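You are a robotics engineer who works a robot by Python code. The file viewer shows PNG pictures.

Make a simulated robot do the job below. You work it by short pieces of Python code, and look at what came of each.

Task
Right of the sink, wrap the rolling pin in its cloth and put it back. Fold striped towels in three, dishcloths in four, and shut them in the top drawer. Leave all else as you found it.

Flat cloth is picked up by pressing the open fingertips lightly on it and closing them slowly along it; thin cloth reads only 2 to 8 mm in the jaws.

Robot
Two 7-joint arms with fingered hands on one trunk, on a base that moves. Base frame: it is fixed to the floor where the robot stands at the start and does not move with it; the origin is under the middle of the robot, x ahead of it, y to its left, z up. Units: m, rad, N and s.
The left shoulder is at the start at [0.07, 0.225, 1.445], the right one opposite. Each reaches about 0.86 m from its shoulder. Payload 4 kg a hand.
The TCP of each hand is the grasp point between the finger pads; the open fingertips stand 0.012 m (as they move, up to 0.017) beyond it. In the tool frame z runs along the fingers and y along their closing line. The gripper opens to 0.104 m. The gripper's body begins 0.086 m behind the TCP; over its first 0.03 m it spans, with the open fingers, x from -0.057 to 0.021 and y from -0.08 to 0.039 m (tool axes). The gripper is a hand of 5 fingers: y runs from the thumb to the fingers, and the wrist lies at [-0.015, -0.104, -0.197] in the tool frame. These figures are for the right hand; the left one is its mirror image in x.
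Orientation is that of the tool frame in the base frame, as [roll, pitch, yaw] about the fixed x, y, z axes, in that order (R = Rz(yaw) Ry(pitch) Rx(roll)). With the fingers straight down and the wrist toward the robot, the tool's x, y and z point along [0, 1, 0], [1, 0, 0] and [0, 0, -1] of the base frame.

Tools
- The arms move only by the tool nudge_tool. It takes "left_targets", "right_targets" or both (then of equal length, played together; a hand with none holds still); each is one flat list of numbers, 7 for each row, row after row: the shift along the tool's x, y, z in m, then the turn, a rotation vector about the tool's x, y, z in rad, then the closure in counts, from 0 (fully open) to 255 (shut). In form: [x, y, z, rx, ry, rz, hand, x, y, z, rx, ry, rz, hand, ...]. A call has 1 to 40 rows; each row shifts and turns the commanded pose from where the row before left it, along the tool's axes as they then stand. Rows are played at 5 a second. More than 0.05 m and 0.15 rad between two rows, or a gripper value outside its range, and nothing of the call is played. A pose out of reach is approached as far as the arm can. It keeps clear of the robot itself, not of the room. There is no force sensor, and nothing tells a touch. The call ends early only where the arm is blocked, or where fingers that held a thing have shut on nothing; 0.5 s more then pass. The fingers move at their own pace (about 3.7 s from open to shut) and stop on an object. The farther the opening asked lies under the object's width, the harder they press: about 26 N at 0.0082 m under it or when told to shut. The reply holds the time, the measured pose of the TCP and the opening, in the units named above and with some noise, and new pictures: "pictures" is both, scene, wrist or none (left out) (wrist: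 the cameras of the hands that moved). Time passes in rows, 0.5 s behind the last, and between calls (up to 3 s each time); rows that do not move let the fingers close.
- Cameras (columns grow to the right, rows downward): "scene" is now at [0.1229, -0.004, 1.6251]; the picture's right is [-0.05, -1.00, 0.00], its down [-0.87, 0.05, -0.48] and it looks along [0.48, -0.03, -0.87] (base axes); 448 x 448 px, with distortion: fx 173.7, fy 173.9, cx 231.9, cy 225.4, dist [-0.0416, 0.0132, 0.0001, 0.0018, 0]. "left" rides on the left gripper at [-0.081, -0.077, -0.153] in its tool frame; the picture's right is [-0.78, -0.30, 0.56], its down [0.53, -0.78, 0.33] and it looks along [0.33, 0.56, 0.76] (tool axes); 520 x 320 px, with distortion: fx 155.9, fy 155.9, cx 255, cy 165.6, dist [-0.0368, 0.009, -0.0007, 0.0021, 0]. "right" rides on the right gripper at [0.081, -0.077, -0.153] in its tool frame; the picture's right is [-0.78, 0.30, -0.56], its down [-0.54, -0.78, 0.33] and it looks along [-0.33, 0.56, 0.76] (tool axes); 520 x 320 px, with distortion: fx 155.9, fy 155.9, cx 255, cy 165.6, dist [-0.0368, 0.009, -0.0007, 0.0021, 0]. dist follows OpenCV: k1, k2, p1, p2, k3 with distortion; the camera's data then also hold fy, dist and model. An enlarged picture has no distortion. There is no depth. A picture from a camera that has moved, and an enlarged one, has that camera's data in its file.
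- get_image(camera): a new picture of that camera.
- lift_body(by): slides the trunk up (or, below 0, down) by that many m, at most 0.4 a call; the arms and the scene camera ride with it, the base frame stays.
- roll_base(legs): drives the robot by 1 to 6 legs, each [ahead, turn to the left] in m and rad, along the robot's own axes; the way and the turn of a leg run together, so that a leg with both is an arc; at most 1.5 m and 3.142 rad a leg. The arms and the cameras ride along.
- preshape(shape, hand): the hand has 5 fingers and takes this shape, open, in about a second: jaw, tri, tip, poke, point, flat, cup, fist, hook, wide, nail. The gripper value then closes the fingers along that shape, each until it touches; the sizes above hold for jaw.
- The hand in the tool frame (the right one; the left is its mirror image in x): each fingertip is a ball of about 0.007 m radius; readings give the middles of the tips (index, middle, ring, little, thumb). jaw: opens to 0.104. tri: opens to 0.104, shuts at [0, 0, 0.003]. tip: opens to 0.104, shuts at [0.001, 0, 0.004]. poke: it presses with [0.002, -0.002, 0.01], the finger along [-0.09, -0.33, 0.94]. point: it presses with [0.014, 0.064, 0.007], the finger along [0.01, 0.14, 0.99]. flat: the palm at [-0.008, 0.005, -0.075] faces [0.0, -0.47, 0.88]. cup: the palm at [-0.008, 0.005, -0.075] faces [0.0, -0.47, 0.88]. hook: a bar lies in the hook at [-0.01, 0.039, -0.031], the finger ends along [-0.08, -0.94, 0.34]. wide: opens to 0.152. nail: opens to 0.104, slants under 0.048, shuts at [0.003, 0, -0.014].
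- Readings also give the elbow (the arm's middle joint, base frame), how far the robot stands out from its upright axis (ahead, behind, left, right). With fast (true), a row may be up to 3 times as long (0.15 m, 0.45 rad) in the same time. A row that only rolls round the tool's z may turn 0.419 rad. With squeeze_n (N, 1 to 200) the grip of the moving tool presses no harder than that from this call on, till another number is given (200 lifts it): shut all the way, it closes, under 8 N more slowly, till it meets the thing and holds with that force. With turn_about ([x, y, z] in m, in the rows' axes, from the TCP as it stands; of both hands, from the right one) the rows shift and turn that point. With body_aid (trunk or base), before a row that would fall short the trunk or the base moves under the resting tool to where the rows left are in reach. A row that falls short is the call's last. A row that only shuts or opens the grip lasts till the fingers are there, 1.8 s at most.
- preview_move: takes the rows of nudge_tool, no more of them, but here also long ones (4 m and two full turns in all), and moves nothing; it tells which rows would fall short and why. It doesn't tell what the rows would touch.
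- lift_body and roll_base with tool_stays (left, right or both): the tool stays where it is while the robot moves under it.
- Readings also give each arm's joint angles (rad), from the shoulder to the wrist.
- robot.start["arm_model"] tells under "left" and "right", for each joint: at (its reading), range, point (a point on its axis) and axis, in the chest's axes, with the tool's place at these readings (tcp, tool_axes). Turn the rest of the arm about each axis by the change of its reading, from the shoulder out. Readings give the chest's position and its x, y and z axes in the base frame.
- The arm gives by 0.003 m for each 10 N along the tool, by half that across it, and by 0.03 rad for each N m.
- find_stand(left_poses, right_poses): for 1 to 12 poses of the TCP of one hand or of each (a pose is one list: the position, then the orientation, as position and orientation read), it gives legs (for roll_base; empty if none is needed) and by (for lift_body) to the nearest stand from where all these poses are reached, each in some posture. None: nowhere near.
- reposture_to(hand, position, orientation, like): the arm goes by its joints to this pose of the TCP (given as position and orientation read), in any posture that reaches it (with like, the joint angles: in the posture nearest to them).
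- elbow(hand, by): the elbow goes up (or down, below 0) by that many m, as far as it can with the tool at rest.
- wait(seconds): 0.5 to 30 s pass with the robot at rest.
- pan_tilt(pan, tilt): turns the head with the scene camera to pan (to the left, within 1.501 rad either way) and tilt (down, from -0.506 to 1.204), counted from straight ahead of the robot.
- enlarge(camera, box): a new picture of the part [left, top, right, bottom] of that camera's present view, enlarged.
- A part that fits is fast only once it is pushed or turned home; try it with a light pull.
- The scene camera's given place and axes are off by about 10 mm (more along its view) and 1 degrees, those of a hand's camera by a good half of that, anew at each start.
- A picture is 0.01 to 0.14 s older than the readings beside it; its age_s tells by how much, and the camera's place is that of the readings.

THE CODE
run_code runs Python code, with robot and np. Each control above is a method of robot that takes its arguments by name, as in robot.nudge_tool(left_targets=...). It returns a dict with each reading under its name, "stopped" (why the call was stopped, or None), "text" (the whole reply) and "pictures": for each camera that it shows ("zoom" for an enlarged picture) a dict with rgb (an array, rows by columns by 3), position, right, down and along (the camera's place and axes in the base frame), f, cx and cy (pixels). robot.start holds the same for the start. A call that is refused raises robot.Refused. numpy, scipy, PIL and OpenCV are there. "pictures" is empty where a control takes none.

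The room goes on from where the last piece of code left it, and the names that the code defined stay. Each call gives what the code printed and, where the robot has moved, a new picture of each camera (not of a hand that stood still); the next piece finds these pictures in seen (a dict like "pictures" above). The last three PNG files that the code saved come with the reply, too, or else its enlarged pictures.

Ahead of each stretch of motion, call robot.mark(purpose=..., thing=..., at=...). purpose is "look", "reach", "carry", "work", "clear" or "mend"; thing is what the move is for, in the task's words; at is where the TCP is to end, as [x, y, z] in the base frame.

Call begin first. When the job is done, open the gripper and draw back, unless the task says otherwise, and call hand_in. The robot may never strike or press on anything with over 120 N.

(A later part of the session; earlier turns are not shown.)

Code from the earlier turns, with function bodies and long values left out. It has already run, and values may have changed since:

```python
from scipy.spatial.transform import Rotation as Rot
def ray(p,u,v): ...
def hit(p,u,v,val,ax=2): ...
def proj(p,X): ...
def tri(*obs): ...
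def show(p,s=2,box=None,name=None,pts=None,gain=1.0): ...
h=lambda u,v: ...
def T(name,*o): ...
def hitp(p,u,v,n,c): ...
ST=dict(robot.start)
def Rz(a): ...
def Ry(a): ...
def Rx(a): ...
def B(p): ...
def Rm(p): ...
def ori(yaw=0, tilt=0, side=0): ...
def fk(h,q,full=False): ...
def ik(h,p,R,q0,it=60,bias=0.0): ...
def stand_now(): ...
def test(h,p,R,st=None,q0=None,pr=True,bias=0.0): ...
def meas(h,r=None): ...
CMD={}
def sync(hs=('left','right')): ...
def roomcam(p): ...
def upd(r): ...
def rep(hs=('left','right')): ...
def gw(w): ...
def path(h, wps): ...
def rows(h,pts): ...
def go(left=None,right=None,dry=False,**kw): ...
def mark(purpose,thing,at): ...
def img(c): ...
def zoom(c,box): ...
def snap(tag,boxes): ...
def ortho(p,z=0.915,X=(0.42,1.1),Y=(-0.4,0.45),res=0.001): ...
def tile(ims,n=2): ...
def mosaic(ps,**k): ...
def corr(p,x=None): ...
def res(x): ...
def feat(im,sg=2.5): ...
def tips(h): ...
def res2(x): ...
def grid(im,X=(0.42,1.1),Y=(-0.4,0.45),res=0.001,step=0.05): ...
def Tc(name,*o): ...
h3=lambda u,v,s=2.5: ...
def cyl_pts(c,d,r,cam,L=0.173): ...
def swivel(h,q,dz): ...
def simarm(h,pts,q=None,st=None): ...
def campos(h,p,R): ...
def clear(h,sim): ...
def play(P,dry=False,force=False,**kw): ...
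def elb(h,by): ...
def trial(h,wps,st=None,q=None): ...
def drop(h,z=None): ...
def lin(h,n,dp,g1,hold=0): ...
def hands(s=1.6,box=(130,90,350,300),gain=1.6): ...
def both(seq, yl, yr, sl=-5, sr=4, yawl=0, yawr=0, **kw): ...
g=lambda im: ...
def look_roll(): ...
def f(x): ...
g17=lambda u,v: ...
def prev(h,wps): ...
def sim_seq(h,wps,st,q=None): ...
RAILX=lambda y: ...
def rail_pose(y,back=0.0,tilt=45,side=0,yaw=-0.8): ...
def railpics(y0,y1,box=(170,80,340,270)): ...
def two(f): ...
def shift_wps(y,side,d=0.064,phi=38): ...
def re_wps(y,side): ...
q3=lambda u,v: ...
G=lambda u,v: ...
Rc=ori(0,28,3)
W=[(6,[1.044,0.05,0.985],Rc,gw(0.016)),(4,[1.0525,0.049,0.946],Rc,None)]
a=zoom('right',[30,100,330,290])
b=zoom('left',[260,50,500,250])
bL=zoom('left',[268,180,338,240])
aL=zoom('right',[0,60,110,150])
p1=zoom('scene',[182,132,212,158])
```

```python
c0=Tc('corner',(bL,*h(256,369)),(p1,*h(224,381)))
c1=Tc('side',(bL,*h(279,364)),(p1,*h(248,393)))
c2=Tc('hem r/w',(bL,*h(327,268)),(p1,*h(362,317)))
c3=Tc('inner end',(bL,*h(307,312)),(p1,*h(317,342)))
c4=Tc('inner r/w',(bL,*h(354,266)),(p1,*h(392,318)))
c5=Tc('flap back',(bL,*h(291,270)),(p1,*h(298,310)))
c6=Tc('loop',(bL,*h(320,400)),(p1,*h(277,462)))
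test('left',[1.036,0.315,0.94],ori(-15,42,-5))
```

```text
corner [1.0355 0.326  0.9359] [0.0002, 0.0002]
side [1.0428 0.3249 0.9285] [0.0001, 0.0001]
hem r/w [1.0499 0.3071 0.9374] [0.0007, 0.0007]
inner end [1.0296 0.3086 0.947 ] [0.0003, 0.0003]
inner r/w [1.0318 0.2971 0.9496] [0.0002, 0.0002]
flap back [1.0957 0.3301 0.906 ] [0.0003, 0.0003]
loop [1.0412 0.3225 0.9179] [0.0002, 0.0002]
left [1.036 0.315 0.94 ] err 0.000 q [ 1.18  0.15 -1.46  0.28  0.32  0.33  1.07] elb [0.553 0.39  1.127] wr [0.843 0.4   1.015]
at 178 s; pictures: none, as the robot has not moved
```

```python
mark('mend','red striped towel',[1.04,0.316,0.938])
Rc=ori(-3,36,-5)
W=[(6,[1.018,0.318,0.972],Rc,gw(0.017)),(4,[1.039,0.317,0.939],Rc,None)]
go(left=W,dry=True);go(left=W)
print(tips('left'))
bL=zoom('left',[215,150,315,235]);aL=zoom('right',[0,0,130,130]);p1=zoom('scene',[175,125,215,160])
show(bL,2,gain=2.1);show(aL,2,gain=1.7);show(p1,2,gain=1.7)
```

```text
left wall 0.635 rail 0.563 ikerr 0.000 end elbow [0.5441 0.4042 1.1132] q [ 1.11  0.19 -1.14  0.54  0.24 -0.11  0.92] min|q6| 0.11
left rows 10 step 0.021 turn 0.019
every row is in reach
left p [1.0395 0.3162 0.9382] dp(mm) [ 0.5 -0.8 -0.8] dR [-0.001  0.002 -0.001] w 0.0174 elb [0.545 0.402 1.113] q [ 1.12  0.18 -1.14  0.52  0.27 -0.1   0.88]
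[[1.0528 0.3084 0.9448]
 [1.0553 0.3264 0.9432]
 [1.0561 0.3432 0.9446]
 [1.0519 0.3587 0.9558]
 [1.0273 0.3168 0.9262]]
at 181 s; pictures: scene, left, v113.png, v114.png, v115.png
```

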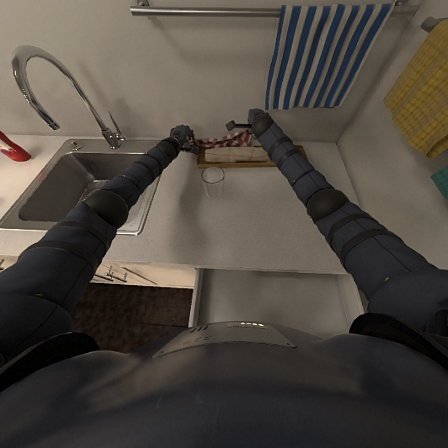

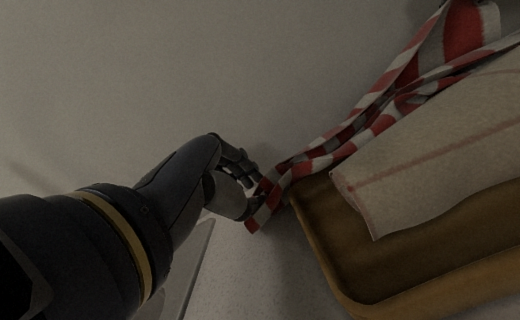

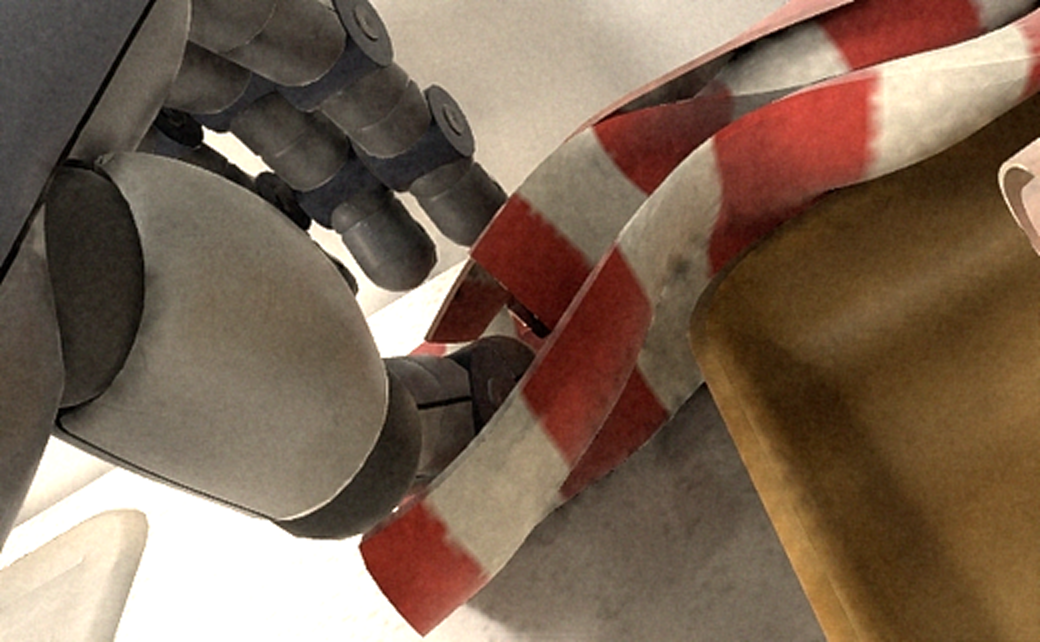

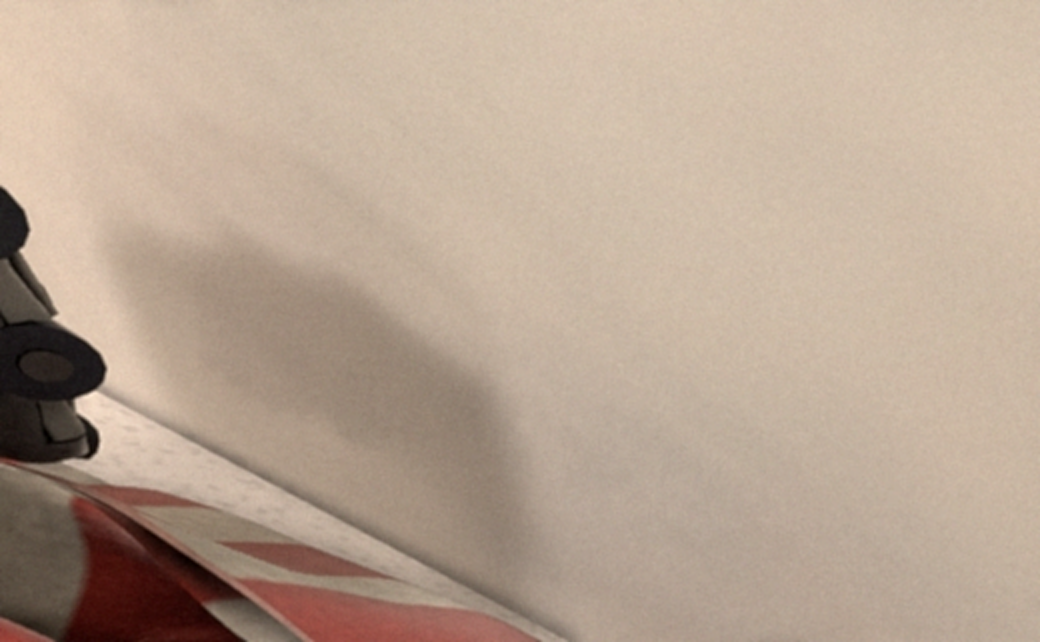

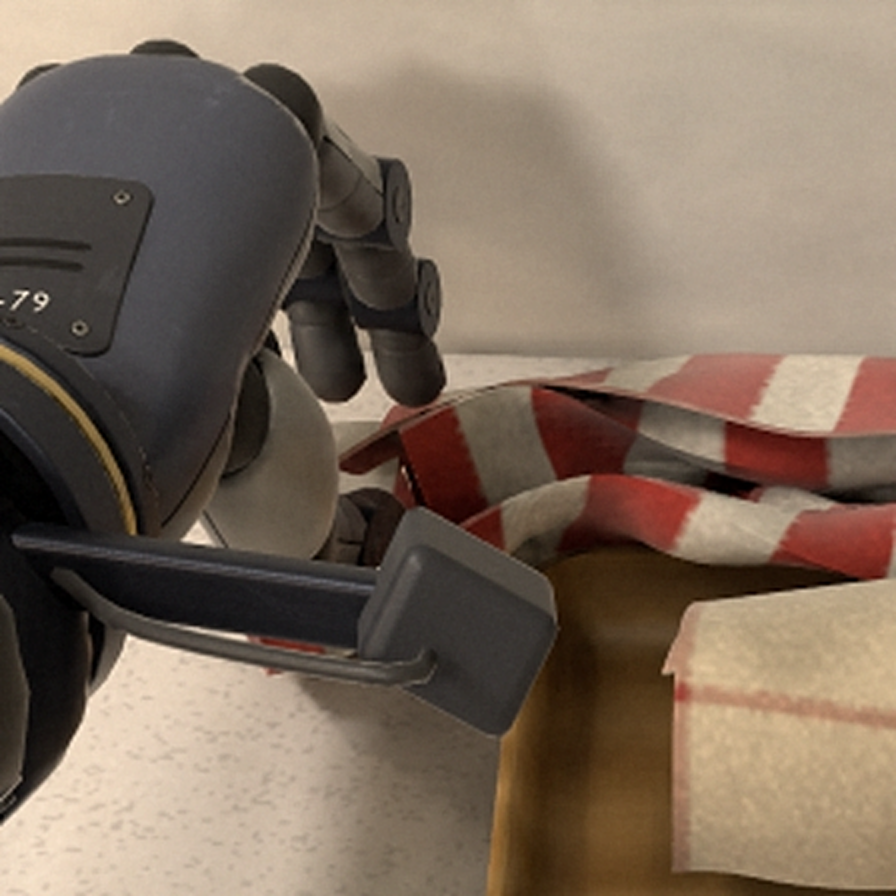

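```python
play({'left':lin('left',6,[0.001,0.0005,0],255,4)},squeeze_n=6)
print(ST['left_fingertips'])
go(left=[(5,[1.035,0.315,0.992],ori(-3,32,-5),None)])
print(ST['left_fingertips'])
bL=zoom('left',[215,130,375,290]);p1=zoom('scene',[175,115,270,175])
show(bL,2,gain=2.1);show(p1,2,gain=1.6)
```

```text
left p [1.0402 0.3175 0.9374] dp(mm) [ 0.2  0.  -1.6] dR [-0.     0.002  0.002] w 0.0099 elb [0.546 0.401 1.115] q [ 1.12  0.18 -1.15  0.51  0.28 -0.09  0.88]
[[-0.0061, 0.0101, 0.0028], [0.0109, 0.0097, 0.0031], [0.0272, 0.0079, -0.0002], [0.0431, 0.0095, -0.0125], [-0.0008, -0.0054, -0.0005]]
left p [1.0352 0.3152 0.9896] dp(mm) [ 0.2  0.2 -2.4] dR [-0.003 -0.     0.003] w 0.0099 elb [0.55  0.438 1.154] q [ 1.26  0.3  -1.38  0.74  0.55 -0.29  0.89]
[[-0.0061, 0.0101, 0.0028], [0.0109, 0.0097, 0.0031], [0.0272, 0.0079, -0.0002], [0.0431, 0.0095, -0.0125], [-0.0008, -0.0054, -0.0005]]
at 186 s; pictures: scene, left, v116.png, v117.png
```

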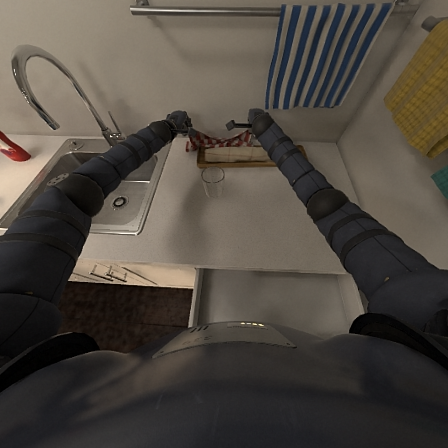

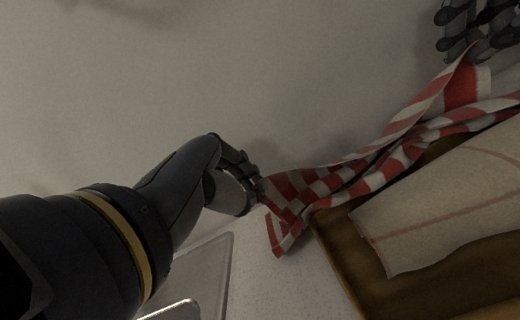

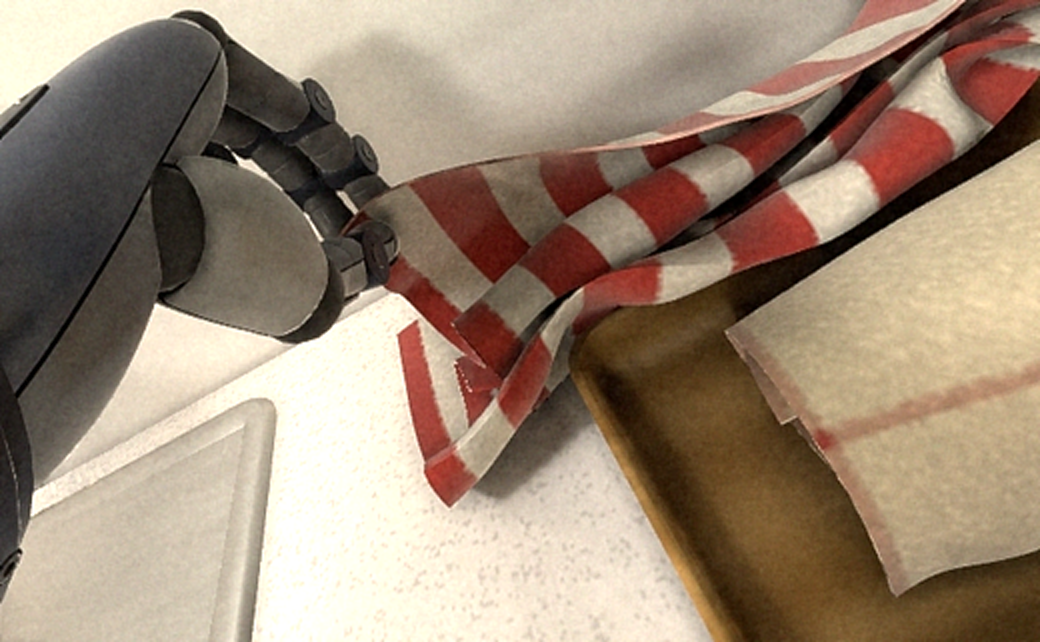

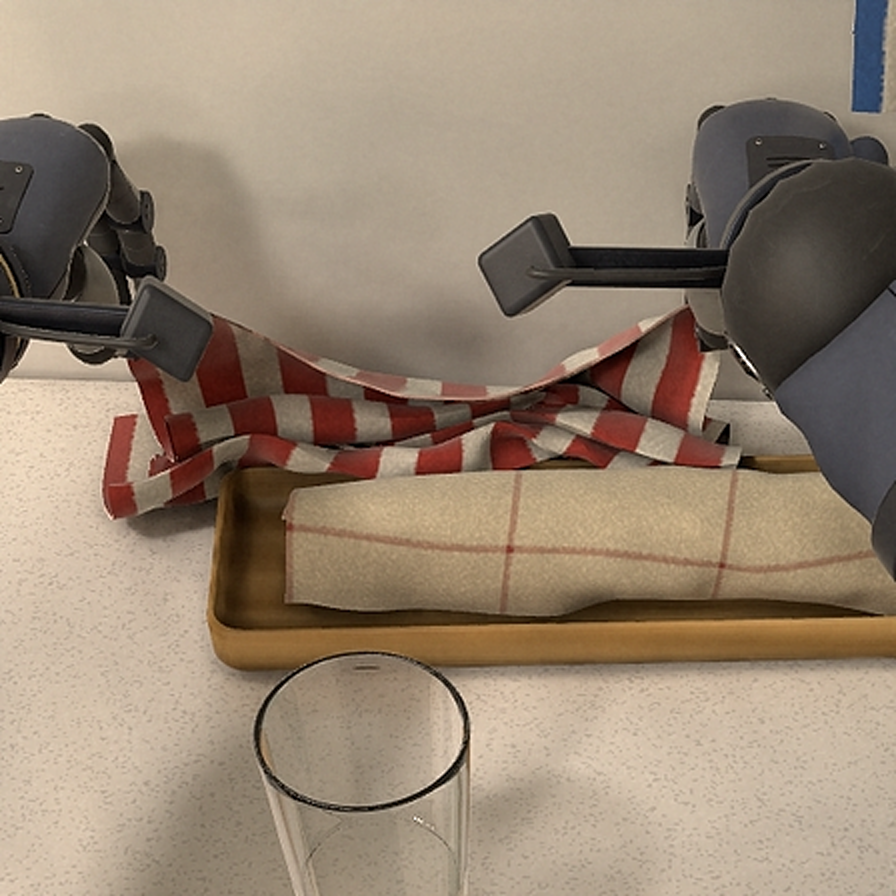

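```python
mark('carry','red striped towel',[0.995,0.06,1.45])
go(left=[(4,[1.005,0.328,1.035],ori(0,32,-4),None),(6,[0.997,0.334,1.16],ori(0,36,-3),None)],right=[(4,[1.003,0.058,1.035],ori(0,32,3),None),(6,[0.993,0.06,1.16],ori(0,36,3),None)])
print(ST['left_fingertips'][4],ST['right_fingertips'][4])
zs=zoom('scene',[165,60,285,180]);show(zs,2,gain=1.5)
```

```text
left p [0.9972 0.3343 1.1584] dp(mm) [ 0.2  0.3 -1.6] dR [-0.002  0.001  0.001] w 0.0099 elb [0.529 0.508 1.209] q [ 1.41  0.52 -1.26  1.23  0.52 -0.7   0.93]
right p [0.9932 0.0593 1.1594] dp(mm) [ 0.2 -0.7 -0.6] dR [0.003 0.001 0.002] w 0.0087 elb [ 0.594 -0.149  1.106] q [ 1.06  0.23 -0.66  1.38  0.01 -1.12  0.75]
[-0.0008, -0.0054, -0.0005] [0.0003, -0.0065, 0.0009]
at 188 s; pictures: scene, right, left, v118.png
```

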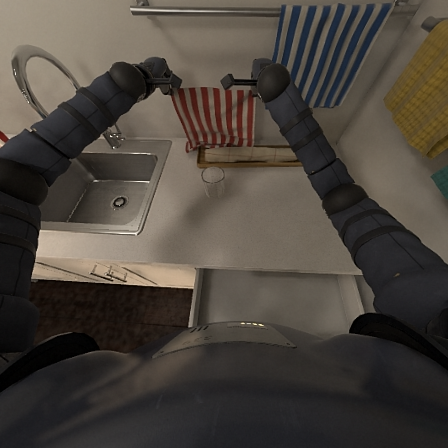

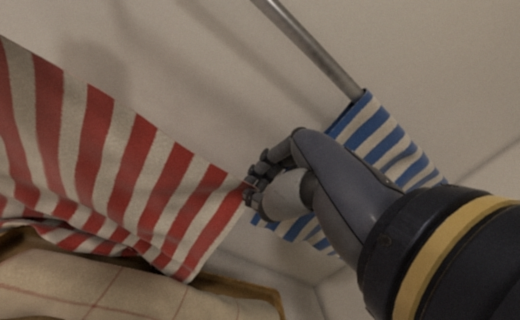

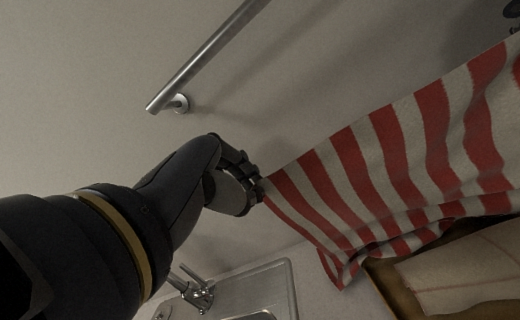

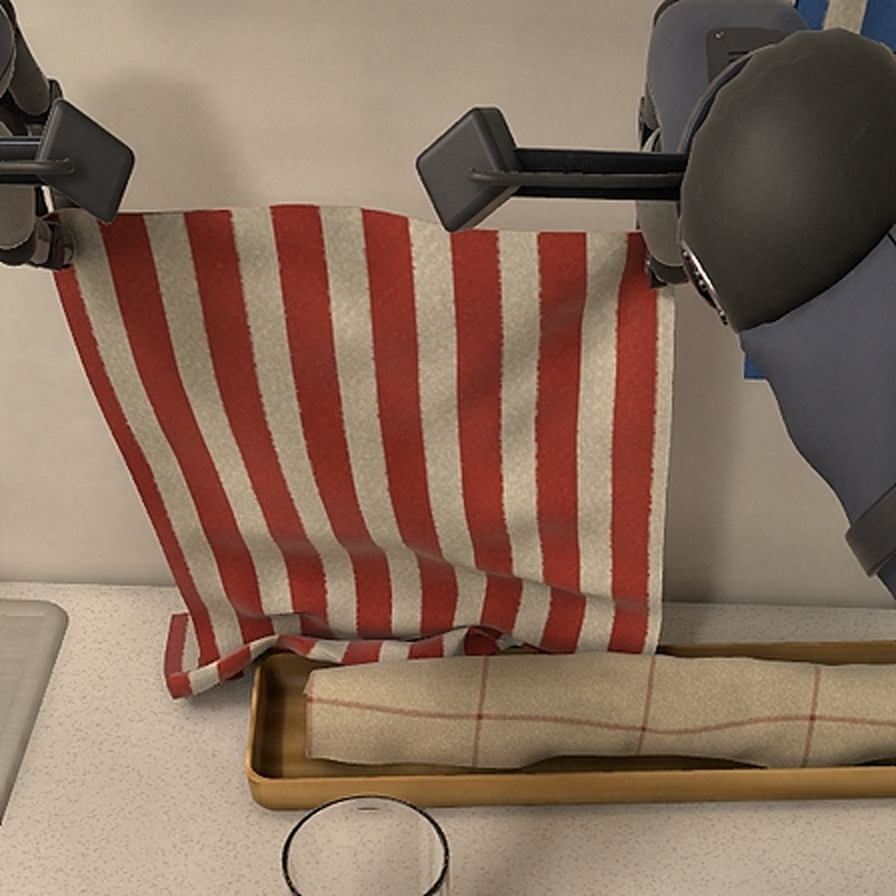

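```python
upd(robot.lift_body(by=0.195));sync();rep()
WL=[(5,[0.99,0.334,1.45],ori(0,45,-3),None),(4,[0.96,0.334,1.515],ori(0,50,-3),None)];WR=[(5,[0.986,0.06,1.45],ori(0,45,3),None),(4,[0.956,0.06,1.515],ori(0,50,3),None)]
go(left=WL,right=WR)
```

```text
left p [0.9979 0.3346 1.3516] dp(mm) [0. 0. 0.] dR [0. 0. 0.] w 0.0099 elb [0.529 0.508 1.404] q [ 1.41  0.52 -1.27  1.23  0.52 -0.69  0.93]
right p [0.9942 0.0598 1.3534] dp(mm) [0. 0. 0.] dR [0. 0. 0.] w 0.0087 elb [ 0.594 -0.149  1.301] q [ 1.06  0.22 -0.66  1.38  0.01 -1.11  0.75]
left p [0.9596 0.3333 1.5165] dp(mm) [-0.4 -0.7  1.5] dR [ 0.002  0.004 -0.001] w 0.0093 elb [0.513 0.534 1.447] q [ 1.55  0.62 -1.17  1.46  0.44 -0.8   0.98]
right p [0.9554 0.0601 1.5154] dp(mm) [-0.6  0.1  0.4] dR [-0.001  0.006  0.002] w 0.0087 elb [ 0.612 -0.15   1.348] q [ 1.22  0.23 -0.62  1.57 -0.04 -1.23  0.71]
at 194 s; pictures: scene, right, left
```

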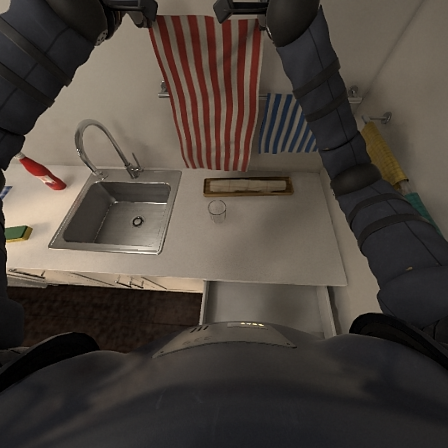

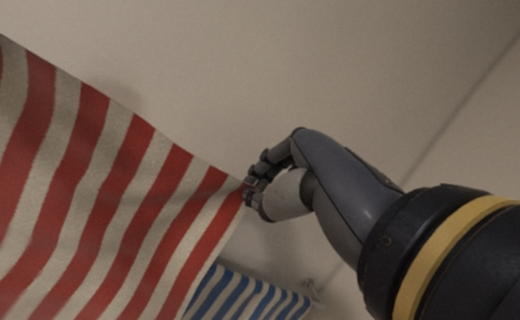

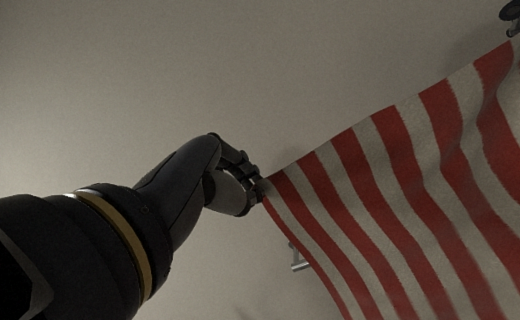

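```python
zs=zoom('scene',[150,10,300,190]);a=img('right');b=img('left');print(ST['left_fingertips'][4],ST['right_fingertips'][4])
show(zs,2,gain=1.5);show(np.hstack([b['rgb'],a['rgb']]),1.7,gain=1.7)
```

```text
[-0.0008, -0.0054, -0.0005] [0.0003, -0.0065, 0.0009]
at 196 s; pictures: v119.png, v120.png
```

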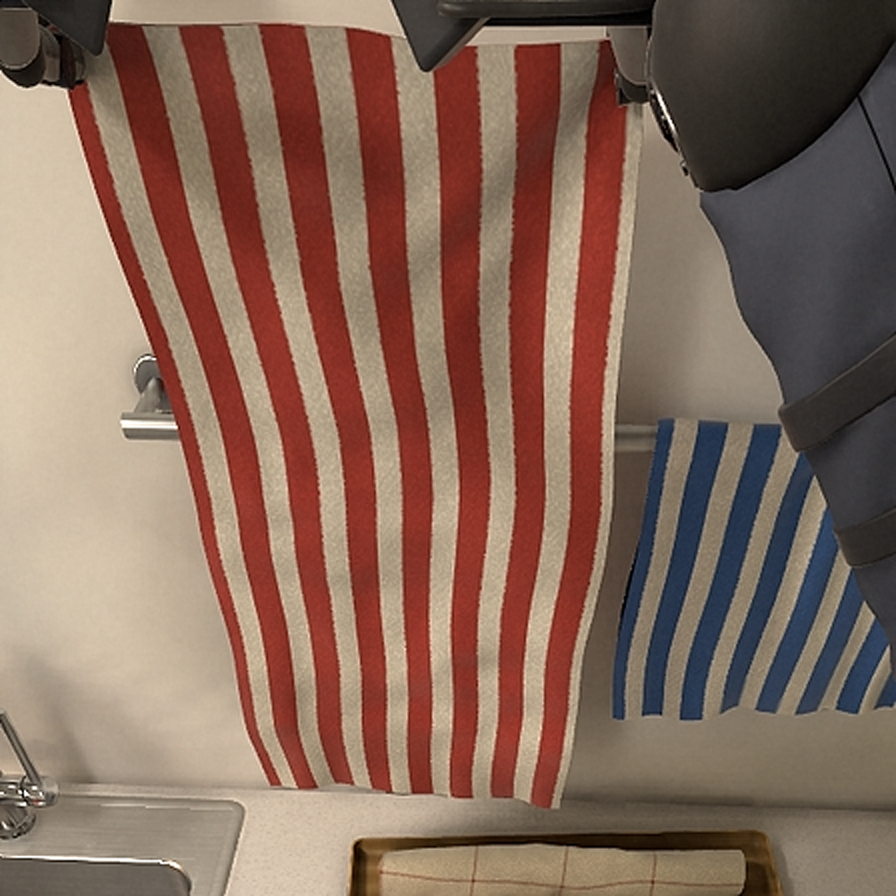

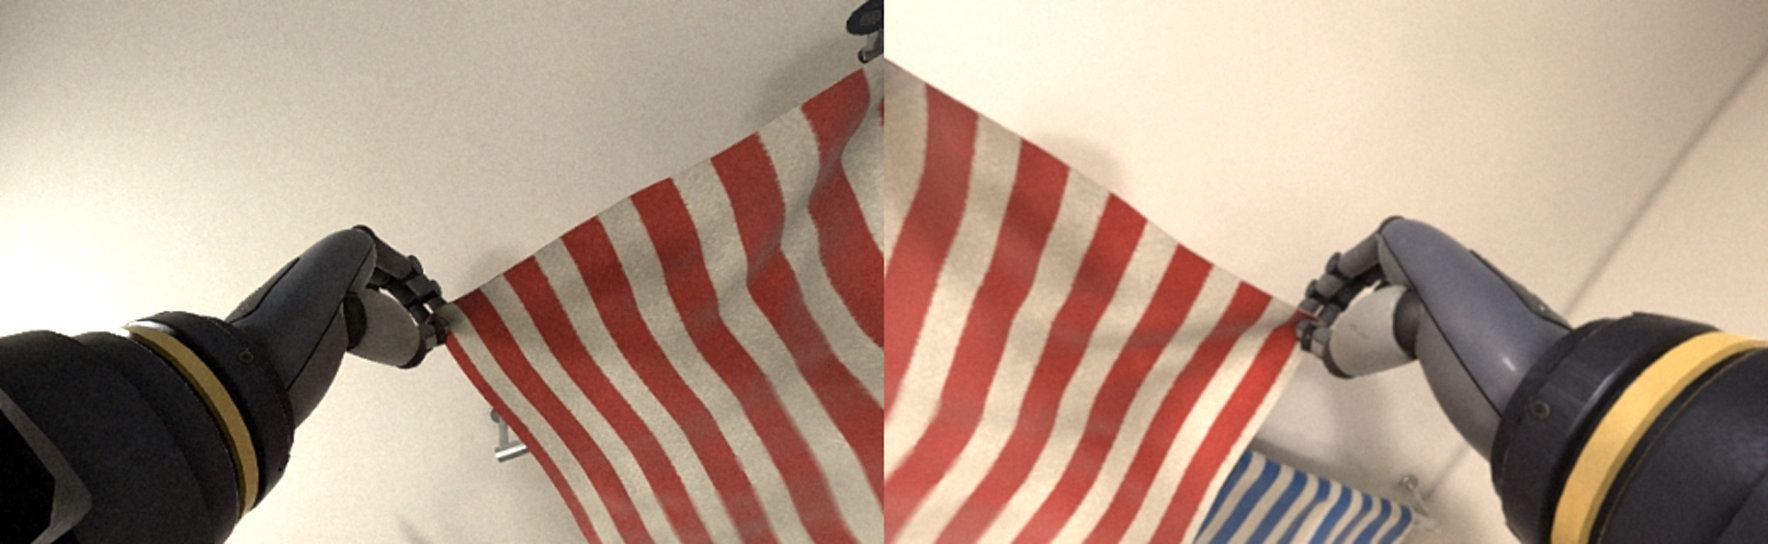

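```python
for X in(0.95,0.97,0.99):
    print([hit(corr(zs),*h(*uv),X,0).round(3) for uv in[(272,785),(410,795),(559,807)]])
```

```text
[array([0.95 , 0.334, 1.065]), array([0.95 , 0.203, 1.058]), array([0.95 , 0.06 , 1.048])]
[array([0.97 , 0.341, 1.046]), array([0.97 , 0.206, 1.039]), array([0.97 , 0.058, 1.029])]
[array([0.99 , 0.349, 1.028]), array([0.99 , 0.209, 1.02 ]), array([0.99 , 0.057, 1.01 ])]
at 196 s; pictures: none, as the robot has not moved
```

```python
mark('carry','red striped towel',[0.47,-0.132,1.29])
go(left=[(5,[0.92,0.334,1.55],ori(0,50,-3),None)],right=[(5,[0.916,0.06,1.55],ori(0,50,3),None)])
r=upd(robot.roll_base(legs=[[-0.248,-0.10]]));sync();print(stand_now());rep()
def pair(seq,yc,half,side=3,yaw=0.0,**kw):
    # seq: (rows, X, Z, tilt, grip[, yc]); the room's true axis is 0.7 deg to the right
    L=[];R=[]
    for w in seq:
        y=w[5] if len(w)>5 else yc
        L.append((w[0],[w[1]+0.012*half,y+half,w[2]],ori(-0.7-yaw,w[3],-side),w[4]));R.append((w[0],[w[1]-0.012*half,y-half,w[2]],ori(-0.7+yaw,w[3],side),w[4]))
    return go(left=L,right=R,**kw)
pair([(9,0.56,1.47,35,None,0.04),(6,0.47,1.41,25,None),(7,0.468,1.29,15,None),(10,0.30,1.10,0,None),(9,0.46,0.94,5,None),(9,0.305,0.80,-5,None)][:4],0.005,0.137,dry=True)
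pair([(9,0.56,1.47,35,None,0.04),(6,0.47,1.41,25,None),(7,0.468,1.29,15,None),(10,0.30,1.10,0,None),(9,0.46,0.94,5,None),(9,0.305,0.80,-5,None)],0.005,0.137,dry=True)
```

```text
left p [0.9186 0.3332 1.552 ] dp(mm) [-1.4 -0.8  2. ] dR [ 0.003  0.002 -0.001] w 0.0093 elb [0.5   0.55  1.461] q [ 1.6   0.68 -1.13  1.6   0.51 -0.92  0.96]
right p [0.9149 0.0601 1.5515] dp(mm) [-1.1  0.1  1.5] dR [-0.002 -0.003 -0.   ] w 0.0087 elb [ 0.616 -0.149  1.36 ] q [ 1.26  0.23 -0.6   1.7  -0.01 -1.38  0.68]
(np.float64(-0.048950780716220235), np.float64(0.08719645100158907), np.float64(0.00018269897726783807), np.float64(1.4441000000000002))
left p [0.6845 0.248  1.5537] dp(mm) [0. 0. 0.] dR [0. 0. 0.] w 0.0093 elb [0.292 0.505 1.46 ] q [ 1.6   0.68 -1.13  1.6   0.5  -0.92  0.96]
right p [ 0.6532 -0.0235  1.5527] dp(mm) [0. 0. 0.] dR [0. 0. 0.] w 0.0087 elb [ 0.337 -0.202  1.36 ] q [ 1.26  0.23 -0.6   1.69 -0.01 -1.38  0.68]
left wall 0.481 rail 0.405 ikerr 0.000 end elbow [0.2558 0.473  1.2762] q [ 0.96  0.57 -1.65  2.39  0.27 -1.75  1.72] min|q6| 0.93
right wall -0.053 rail -0.034 ikerr 0.014 end elbow [-0.023  -0.3574  1.201 ] q [-0.26  0.74 -0.26  2.51  0.23 -1.43  0.77] min|q6| 1.39
cam gap 0.12762635781128534
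left rows 32 step 0.035 turn 0.041
right rows 32 step 0.035 turn 0.042
right hand would fall short: row 30, 31 (row 30: joint 4 at its end (1 is at the shoulder); short by 0.025 m and 0.017 rad; the last pose is in reach with the trunk moved by -0.35 m; with body_aid the robot looks for a place from which the rows are in reach)
left wall 0.481 rail 0.405 ikerr 0.000 end elbow [0.1912 0.4212 1.1827] q [ 0.59  0.39 -1.82  1.46 -0.08 -1.02  1.86] min|q6| 0.93
right wall -0.053 rail -0.034 ikerr 0.030 end elbow [-0.0337 -0.2729  1.1475] q [-0.24  0.45 -0.47  1.57 -0.04 -0.66  0.71] min|q6| 0.66
cam gap 0.12762635781128534
left rows 50 step 0.032 turn 0.041
right rows 50 step 0.032 turn 0.042
right hand would fall short: row 28, 29, 30 (row 28: joint 4 at its end (1 is at the shoulder); short by 0.009 m and 0.0 rad; another posture of the arm reaches the last pose; with body_aid the robot looks for a place from which the rows are in reach)
at 200 s; pictures: scene, right, left
```

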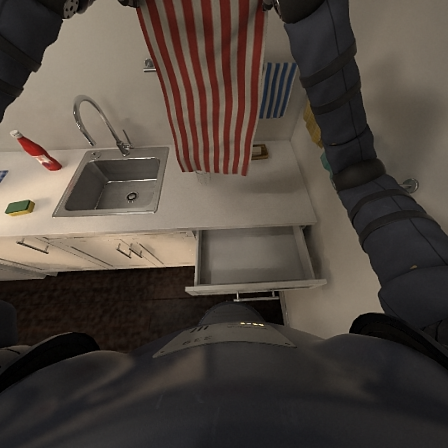

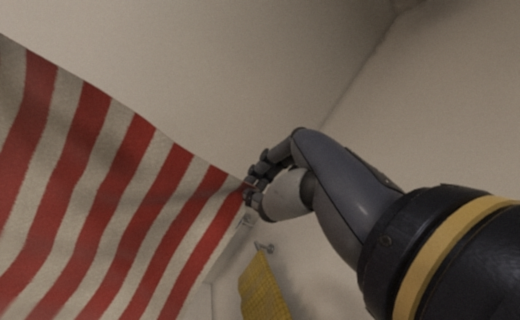

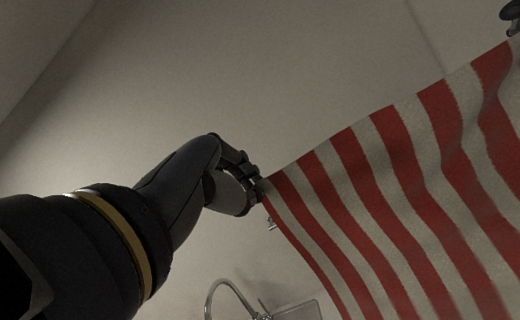

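```python
def mk(seq,y,sd):
    return [(n,[X,y if yy is None else yy,Zz],ori(yw,t,sd),None) for n,X,Zz,t,yw,yy in seq]
for dz in(0,-0.015,-0.03):
  q0=swivel('right',ST['right_joint angles'],dz);print('dz',dz);test('right',*CMD['right'],q0=q0)
  for t2,yw in[(-12,0),(-5,-20),(20,-20),(35,-15),(45,0)]:
    seq=[(8,0.56,1.47,38,yw/2,-0.095),(6,0.47,1.41,28,yw,None),(7,0.468,1.29,max(15,t2),yw,None),(10,0.305,1.10,t2,yw,None),(9,0.46,0.94,8,yw,None),(9,0.305,0.80,-5,yw,None)]
    sim=simarm('right',path('right',mk(seq,-0.132,3)),q=q0);Q=np.array([s[0] for s in sim]);E=np.array([s[2][3] for s in sim])
    print(t2,yw,np.round(clear('right',sim),3),'q4max %.2f q6min %.2f q2min %.2f'%(Q[:,3].max(),Q[:,5].min(),Q[:,1].min()),'elbY',E[:,1].min().round(3),E[:,1].max().round(3),'elbX',E[:,0].min().round(3))
```

```text
dz 0
right [ 0.6532 -0.0235  1.5527] err 0.000 q [ 1.26  0.23 -0.6   1.69 -0.01 -1.38  0.67] elb [ 0.334 -0.202  1.361] wr [ 0.434 -0.027  1.598]
-12 0 [-0.048 -0.033  0.   ] q4max 2.46 q6min -1.82 q2min 0.24 elbY -0.352 -0.204 elbX -0.031
-5 -20 [-0.111 -0.031  0.009] q4max 2.51 q6min -2.01 q2min 0.24 elbY -0.415 -0.204 elbX 0.072
20 -20 [-0.103 -0.032  0.041] q4max 2.51 q6min -2.01 q2min 0.24 elbY -0.407 -0.204 elbX 0.091
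35 -15 [-0.093 -0.029  0.024] q4max 2.51 q6min -2.01 q2min 0.24 elbY -0.397 -0.204 elbX 0.004
45 0 [-0.033 -0.033  0.   ] q4max 2.50 q6min -1.83 q2min 0.14 elbY -0.337 -0.183 elbX -0.213
dz -0.015
right [ 0.6532 -0.0235  1.5527] err 0.000 q [ 1.21  0.16 -0.51  1.69 -0.07 -1.38  0.58] elb [ 0.334 -0.179  1.346] wr [ 0.434 -0.027  1.598]
-12 0 [-0.001 -0.015  0.   ] q4max 2.46 q6min -1.89 q2min 0.16 elbY -0.305 -0.182 elbX -0.048
-5 -20 [ 0.063 -0.004  0.024] q4max 2.51 q6min -2.01 q2min -0.13 elbY -0.241 -0.094 elbX -0.07
20 -20 [ 0.062 -0.004  0.044] q4max 2.51 q6min -2.01 q2min -0.09 elbY -0.242 -0.105 elbX -0.154
35 -15 [-0.093 -0.021  0.024] q4max 2.51 q6min -2.01 q2min 0.16 elbY -0.397 -0.181 elbX 0.004
45 0 [ 0.01  -0.016  0.   ] q4max 2.50 q6min -1.89 q2min 0.12 elbY -0.294 -0.176 elbX -0.214
dz -0.03
right [ 0.6532 -0.0235  1.5527] err 0.000 q [ 1.17  0.06 -0.4   1.69 -0.14 -1.36  0.46] elb [ 0.331 -0.149  1.331] wr [ 0.434 -0.027  1.598]
-12 0 [0.058 0.014 0.   ] q4max 2.46 q6min -1.97 q2min 0.06 elbY -0.246 -0.151 elbX -0.061
-5 -20 [0.105 0.034 0.008] q4max 2.51 q6min -2.01 q2min -0.13 elbY -0.199 -0.094 elbX -0.07
20 -20 [0.105 0.034 0.044] q4max 2.51 q6min -2.01 q2min -0.09 elbY -0.199 -0.105 elbX -0.154
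35 -15 [0.099 0.029 0.027] q4max 2.51 q6min -2.01 q2min -0.07 elbY -0.205 -0.112 elbX -0.203
45 0 [0.064 0.012 0.   ] q4max 2.50 q6min -1.96 q2min 0.06 elbY -0.24 -0.151 elbX -0.214
at 200 s; pictures: none, as the robot has not moved
```

```python
elb('right',-0.035)
SEQ=[(8,0.56,1.47,42,None,0.04),(6,0.475,1.405,34,None),(7,0.466,1.285,16,None)]
pair(SEQ+[(10,0.305,1.10,-10,None)],0.005,0.137,dry=True)
pair(SEQ,0.005,0.137)
```

```text
right p [ 0.6567 -0.0238  1.5505] dp(mm) [ 3.5 -0.2 -2.2] dR [0.    0.004 0.   ] w 0.0087 elb [ 0.333 -0.14   1.326] q [ 1.15  0.03 -0.37  1.7  -0.16 -1.36  0.43]
left wall 0.481 rail 0.405 ikerr 0.000 end elbow [0.2559 0.4762 1.276 ] q [ 0.94  0.58 -1.5   2.33  0.51 -1.71  1.62] min|q6| 0.94
right wall 0.068 rail 0.027 ikerr 0.000 end elbow [-0.0056 -0.2361  1.1307] q [-0.16  0.31 -0.05  2.47  0.25 -1.79  0.33] min|q6| 1.37
cam gap 0.1276134689967272
left rows 31 step 0.034 turn 0.060
right rows 31 step 0.034 turn 0.060
every row is in reach
left p [0.4705 0.1416 1.2838] dp(mm) [ 2.8 -0.4 -1.2] dR [-0.004  0.     0.001] w 0.0093 elb [0.304 0.471 1.37 ] q [ 1.29  0.56 -1.29  2.2   0.52 -1.69  1.42]
right p [ 0.467  -0.1319  1.2836] dp(mm) [ 2.7  0.1 -1.4] dR [-0.     0.002  0.001] w 0.0087 elb [ 0.18  -0.297  1.201] q [ 0.5   0.52 -0.21  2.33  0.4  -1.75  0.54]
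at 210 s; pictures: scene, right, left
```

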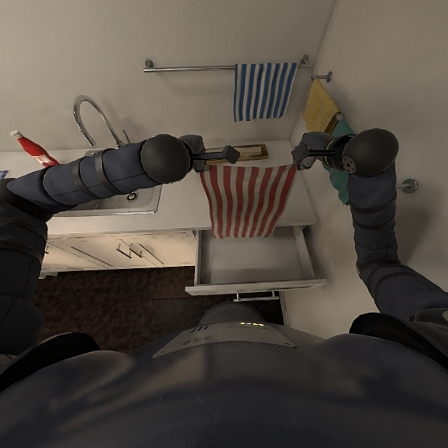

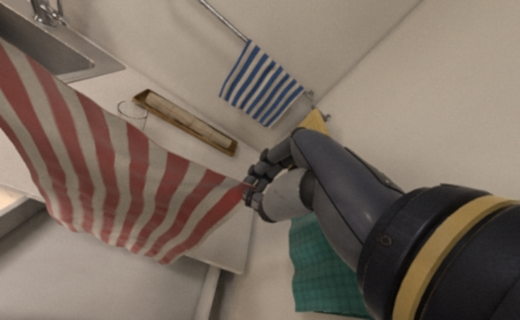

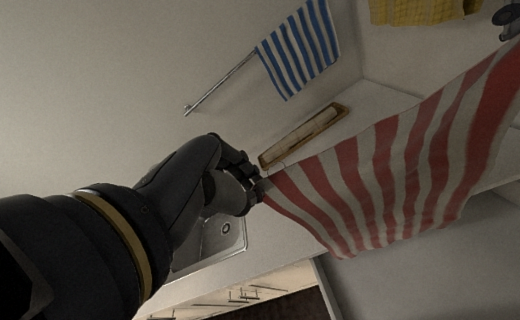

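```python
def views(box=(170,150,330,300),s=2):
    zs=zoom('scene',box);a=img('right');b=img('left')
    show(zs,s,gain=1.5);show(np.hstack([b['rgb'],a['rgb']]),1.7,gain=1.7);return zs,b,a
zs,b,a=views()
```

```text
at 211 s; pictures: v121.png, v122.png
```

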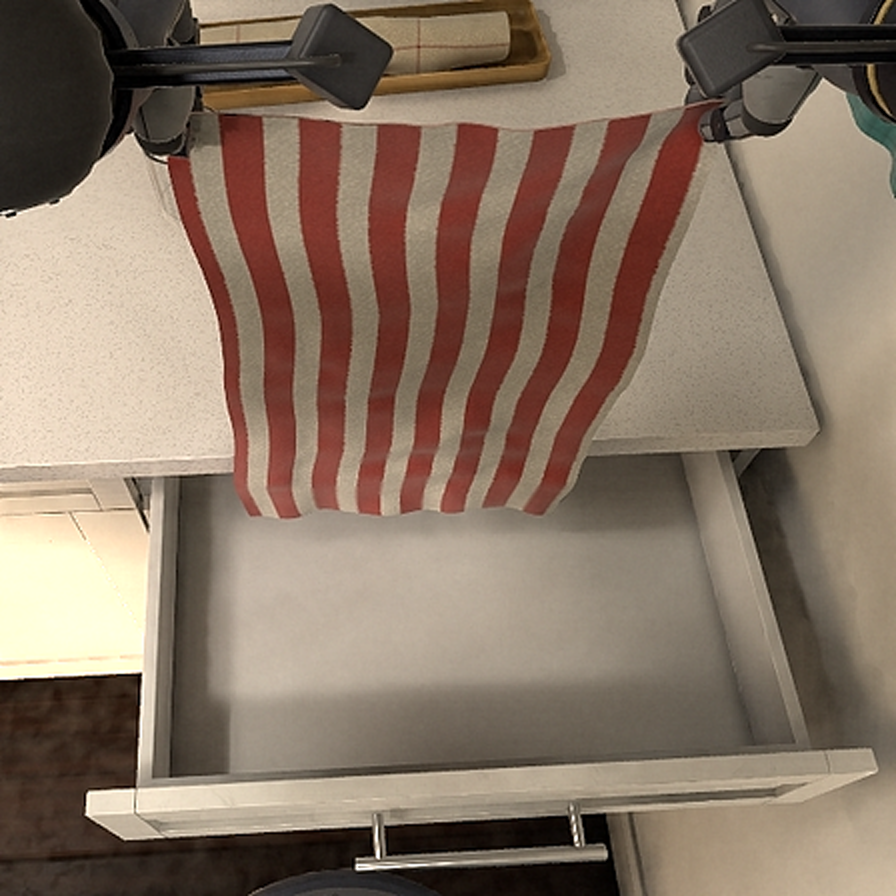

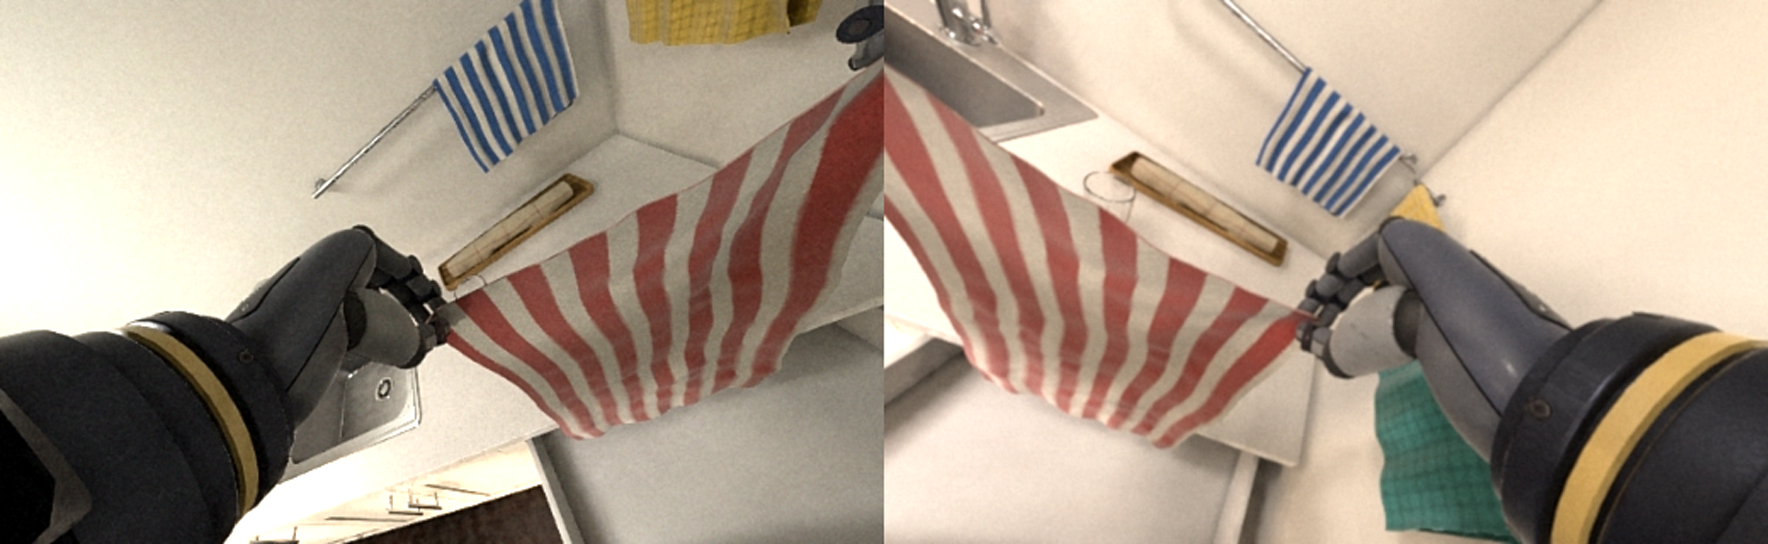

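```python
Tc('hem L',(zs,*h(249,516)),(b,*G(572,437)),(a,*G(1008,392)))
Tc('hem R',(zs,*h(546,514)),(b,*G(752,387)),(a,*G(1167,447)))
sync()
for dz in(-0.03,-0.05,-0.06):
    q0=swivel('right',ST['right_joint angles'],dz);test('right',*CMD['right'],q0=q0)
    sim=simarm('right',path('right',[(10,[0.305,-0.132,1.10],ori(0,-10,3),None)]),q=q0);print(np.round(clear('right',sim),3),sim[-1][2][3],sim[-1][0].round(2))
```

```text
hem L [0.4921 0.1498 0.7553] [0.0109, 0.0142, 0.0213]
hem R [ 0.4681 -0.1357  0.7906] [0.0037, 0.0068, 0.0049]
right [ 0.467  -0.1319  1.2836] err 0.000 q [ 0.47  0.29 -0.08  2.33  0.26 -1.83  0.31] elb [ 0.184 -0.23   1.171] wr [ 0.313 -0.155  1.444]
[0.067 0.073 0.   ] [-0.0034 -0.2375  1.1306] [-0.15  0.31 -0.05  2.46  0.27 -1.79  0.32]
right [ 0.467  -0.1319  1.2836] err 0.000 q [ 0.46  0.04  0.05  2.33  0.1  -1.87  0.04] elb [ 0.189 -0.152  1.159] wr [ 0.313 -0.155  1.444]
[0.152 0.09  0.   ] [-0.0047 -0.1482  1.1154] [-0.15  0.03  0.07  2.46  0.11 -1.85  0.02]
right [ 0.467  -0.1319  1.2836] err 0.000 q [ 0.46  0.04  0.05  2.33  0.1  -1.87  0.04] elb [ 0.189 -0.152  1.159] wr [ 0.313 -0.155  1.444]
[0.152 0.09  0.   ] [-0.0047 -0.1482  1.1154] [-0.15  0.03  0.07  2.46  0.11 -1.85  0.02]
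at 211 s; pictures: none, as the robot has not moved
```

```python
def keepout(h,q):
    sg=-1 if h=='right' else 1;x0,R0_,P,A=fk(h,q);q=np.array(q)
    for k in range(40):
        x,R,P,A=fk(h,q);e=P[3]
        need=(0.295 if e[0]<0.3 else max(0.2,0.295-(e[0]-0.3)*0.9))-sg*e[1]
        if need<0.002: break
        J=np.r_[np.cross(A,x-P).T,A.T];n=np.linalg.svd(J)[2][-1]
        g=sg*(fk(h,q+1e-3*n)[2][3][1]-e[1])/1e-3
        if abs(g)<0.01: break
        q,_=ik(h,x0,R0_,q+n*np.clip(need/g,-.04,.04))
    return q
def simarm(h,pts,q=None,st=None):
    q=ST[h+'_joint angles'] if q is None else q;out=[];p0,R0_=CMD[h]
    for p,R,g in pts:
        q,e,P=test(h,(p+p0)/2,Rot.from_matrix([R,R0_]).mean().as_matrix(),st=st,q0=q,pr=False)
        q,e,P=test(h,p,R,st=st,q0=keepout(h,q),pr=False);out.append((q,e,P,p,R));p0,R0_=p,R
    return out
elb('right',-0.033);sync()
mark('work','red striped towel',[0.30,-0.132,1.105])
S1=[(3,0.448,1.265,13,None),(5,0.378,1.19,2,None),(6,0.298,1.107,-10,None)]
pair(S1,0.005,0.137,dry=True);pair(S1,0.005,0.137)
```

```text
right p [ 0.4672 -0.1312  1.2837] dp(mm) [0.2 0.7 0.1] dR [0.    0.    0.002] w 0.0087 elb [ 0.184 -0.237  1.173] q [ 0.47  0.31 -0.09  2.33  0.28 -1.82  0.33]
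left wall 0.481 rail 0.405 ikerr 0.000 end elbow [0.2582 0.4746 1.2756] q [ 0.94  0.57 -1.49  2.36  0.52 -1.74  1.64] min|q6| 1.69
right wall 0.060 rail 0.071 ikerr 0.000 end elbow [-0.0064 -0.2437  1.1333] q [-0.16  0.33 -0.05  2.5   0.28 -1.81  0.36] min|q6| 1.81
cam gap 0.12822886499267866
left rows 14 step 0.025 turn 0.046
right rows 14 step 0.025 turn 0.046
every row is in reach
left p [0.2987 0.1424 1.1076] dp(mm) [-0.9  0.4  0.6] dR [0.006 0.009 0.001] w 0.0093 elb [0.258 0.474 1.276] q [ 0.94  0.57 -1.48  2.35  0.53 -1.75  1.63]
right p [ 0.2958 -0.1314  1.1064] dp(mm) [-0.6  0.6 -0.6] dR [-0.001  0.002 -0.003] w 0.0087 elb [-0.006 -0.246  1.134] q [-0.16  0.34 -0.06  2.5   0.28 -1.81  0.37]
at 216 s; pictures: scene, right, left
```

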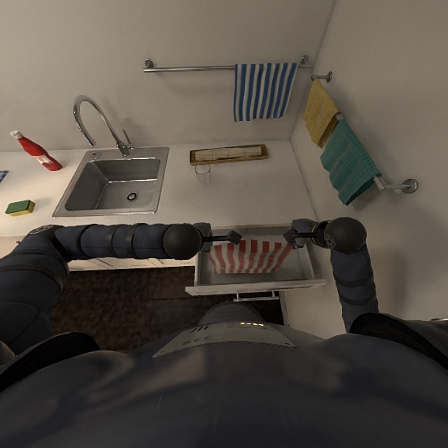

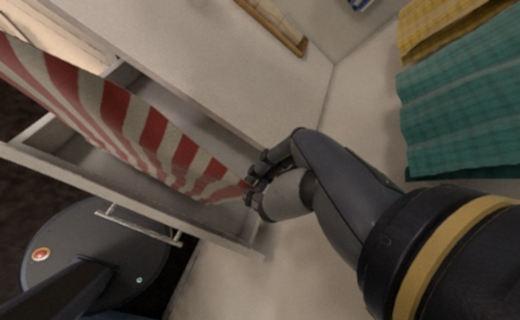

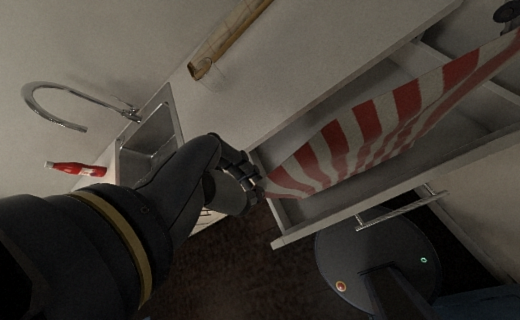

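```python
zs,b,a=views((170,190,330,330))
```

```text
at 217 s; pictures: v123.png, v124.png
```

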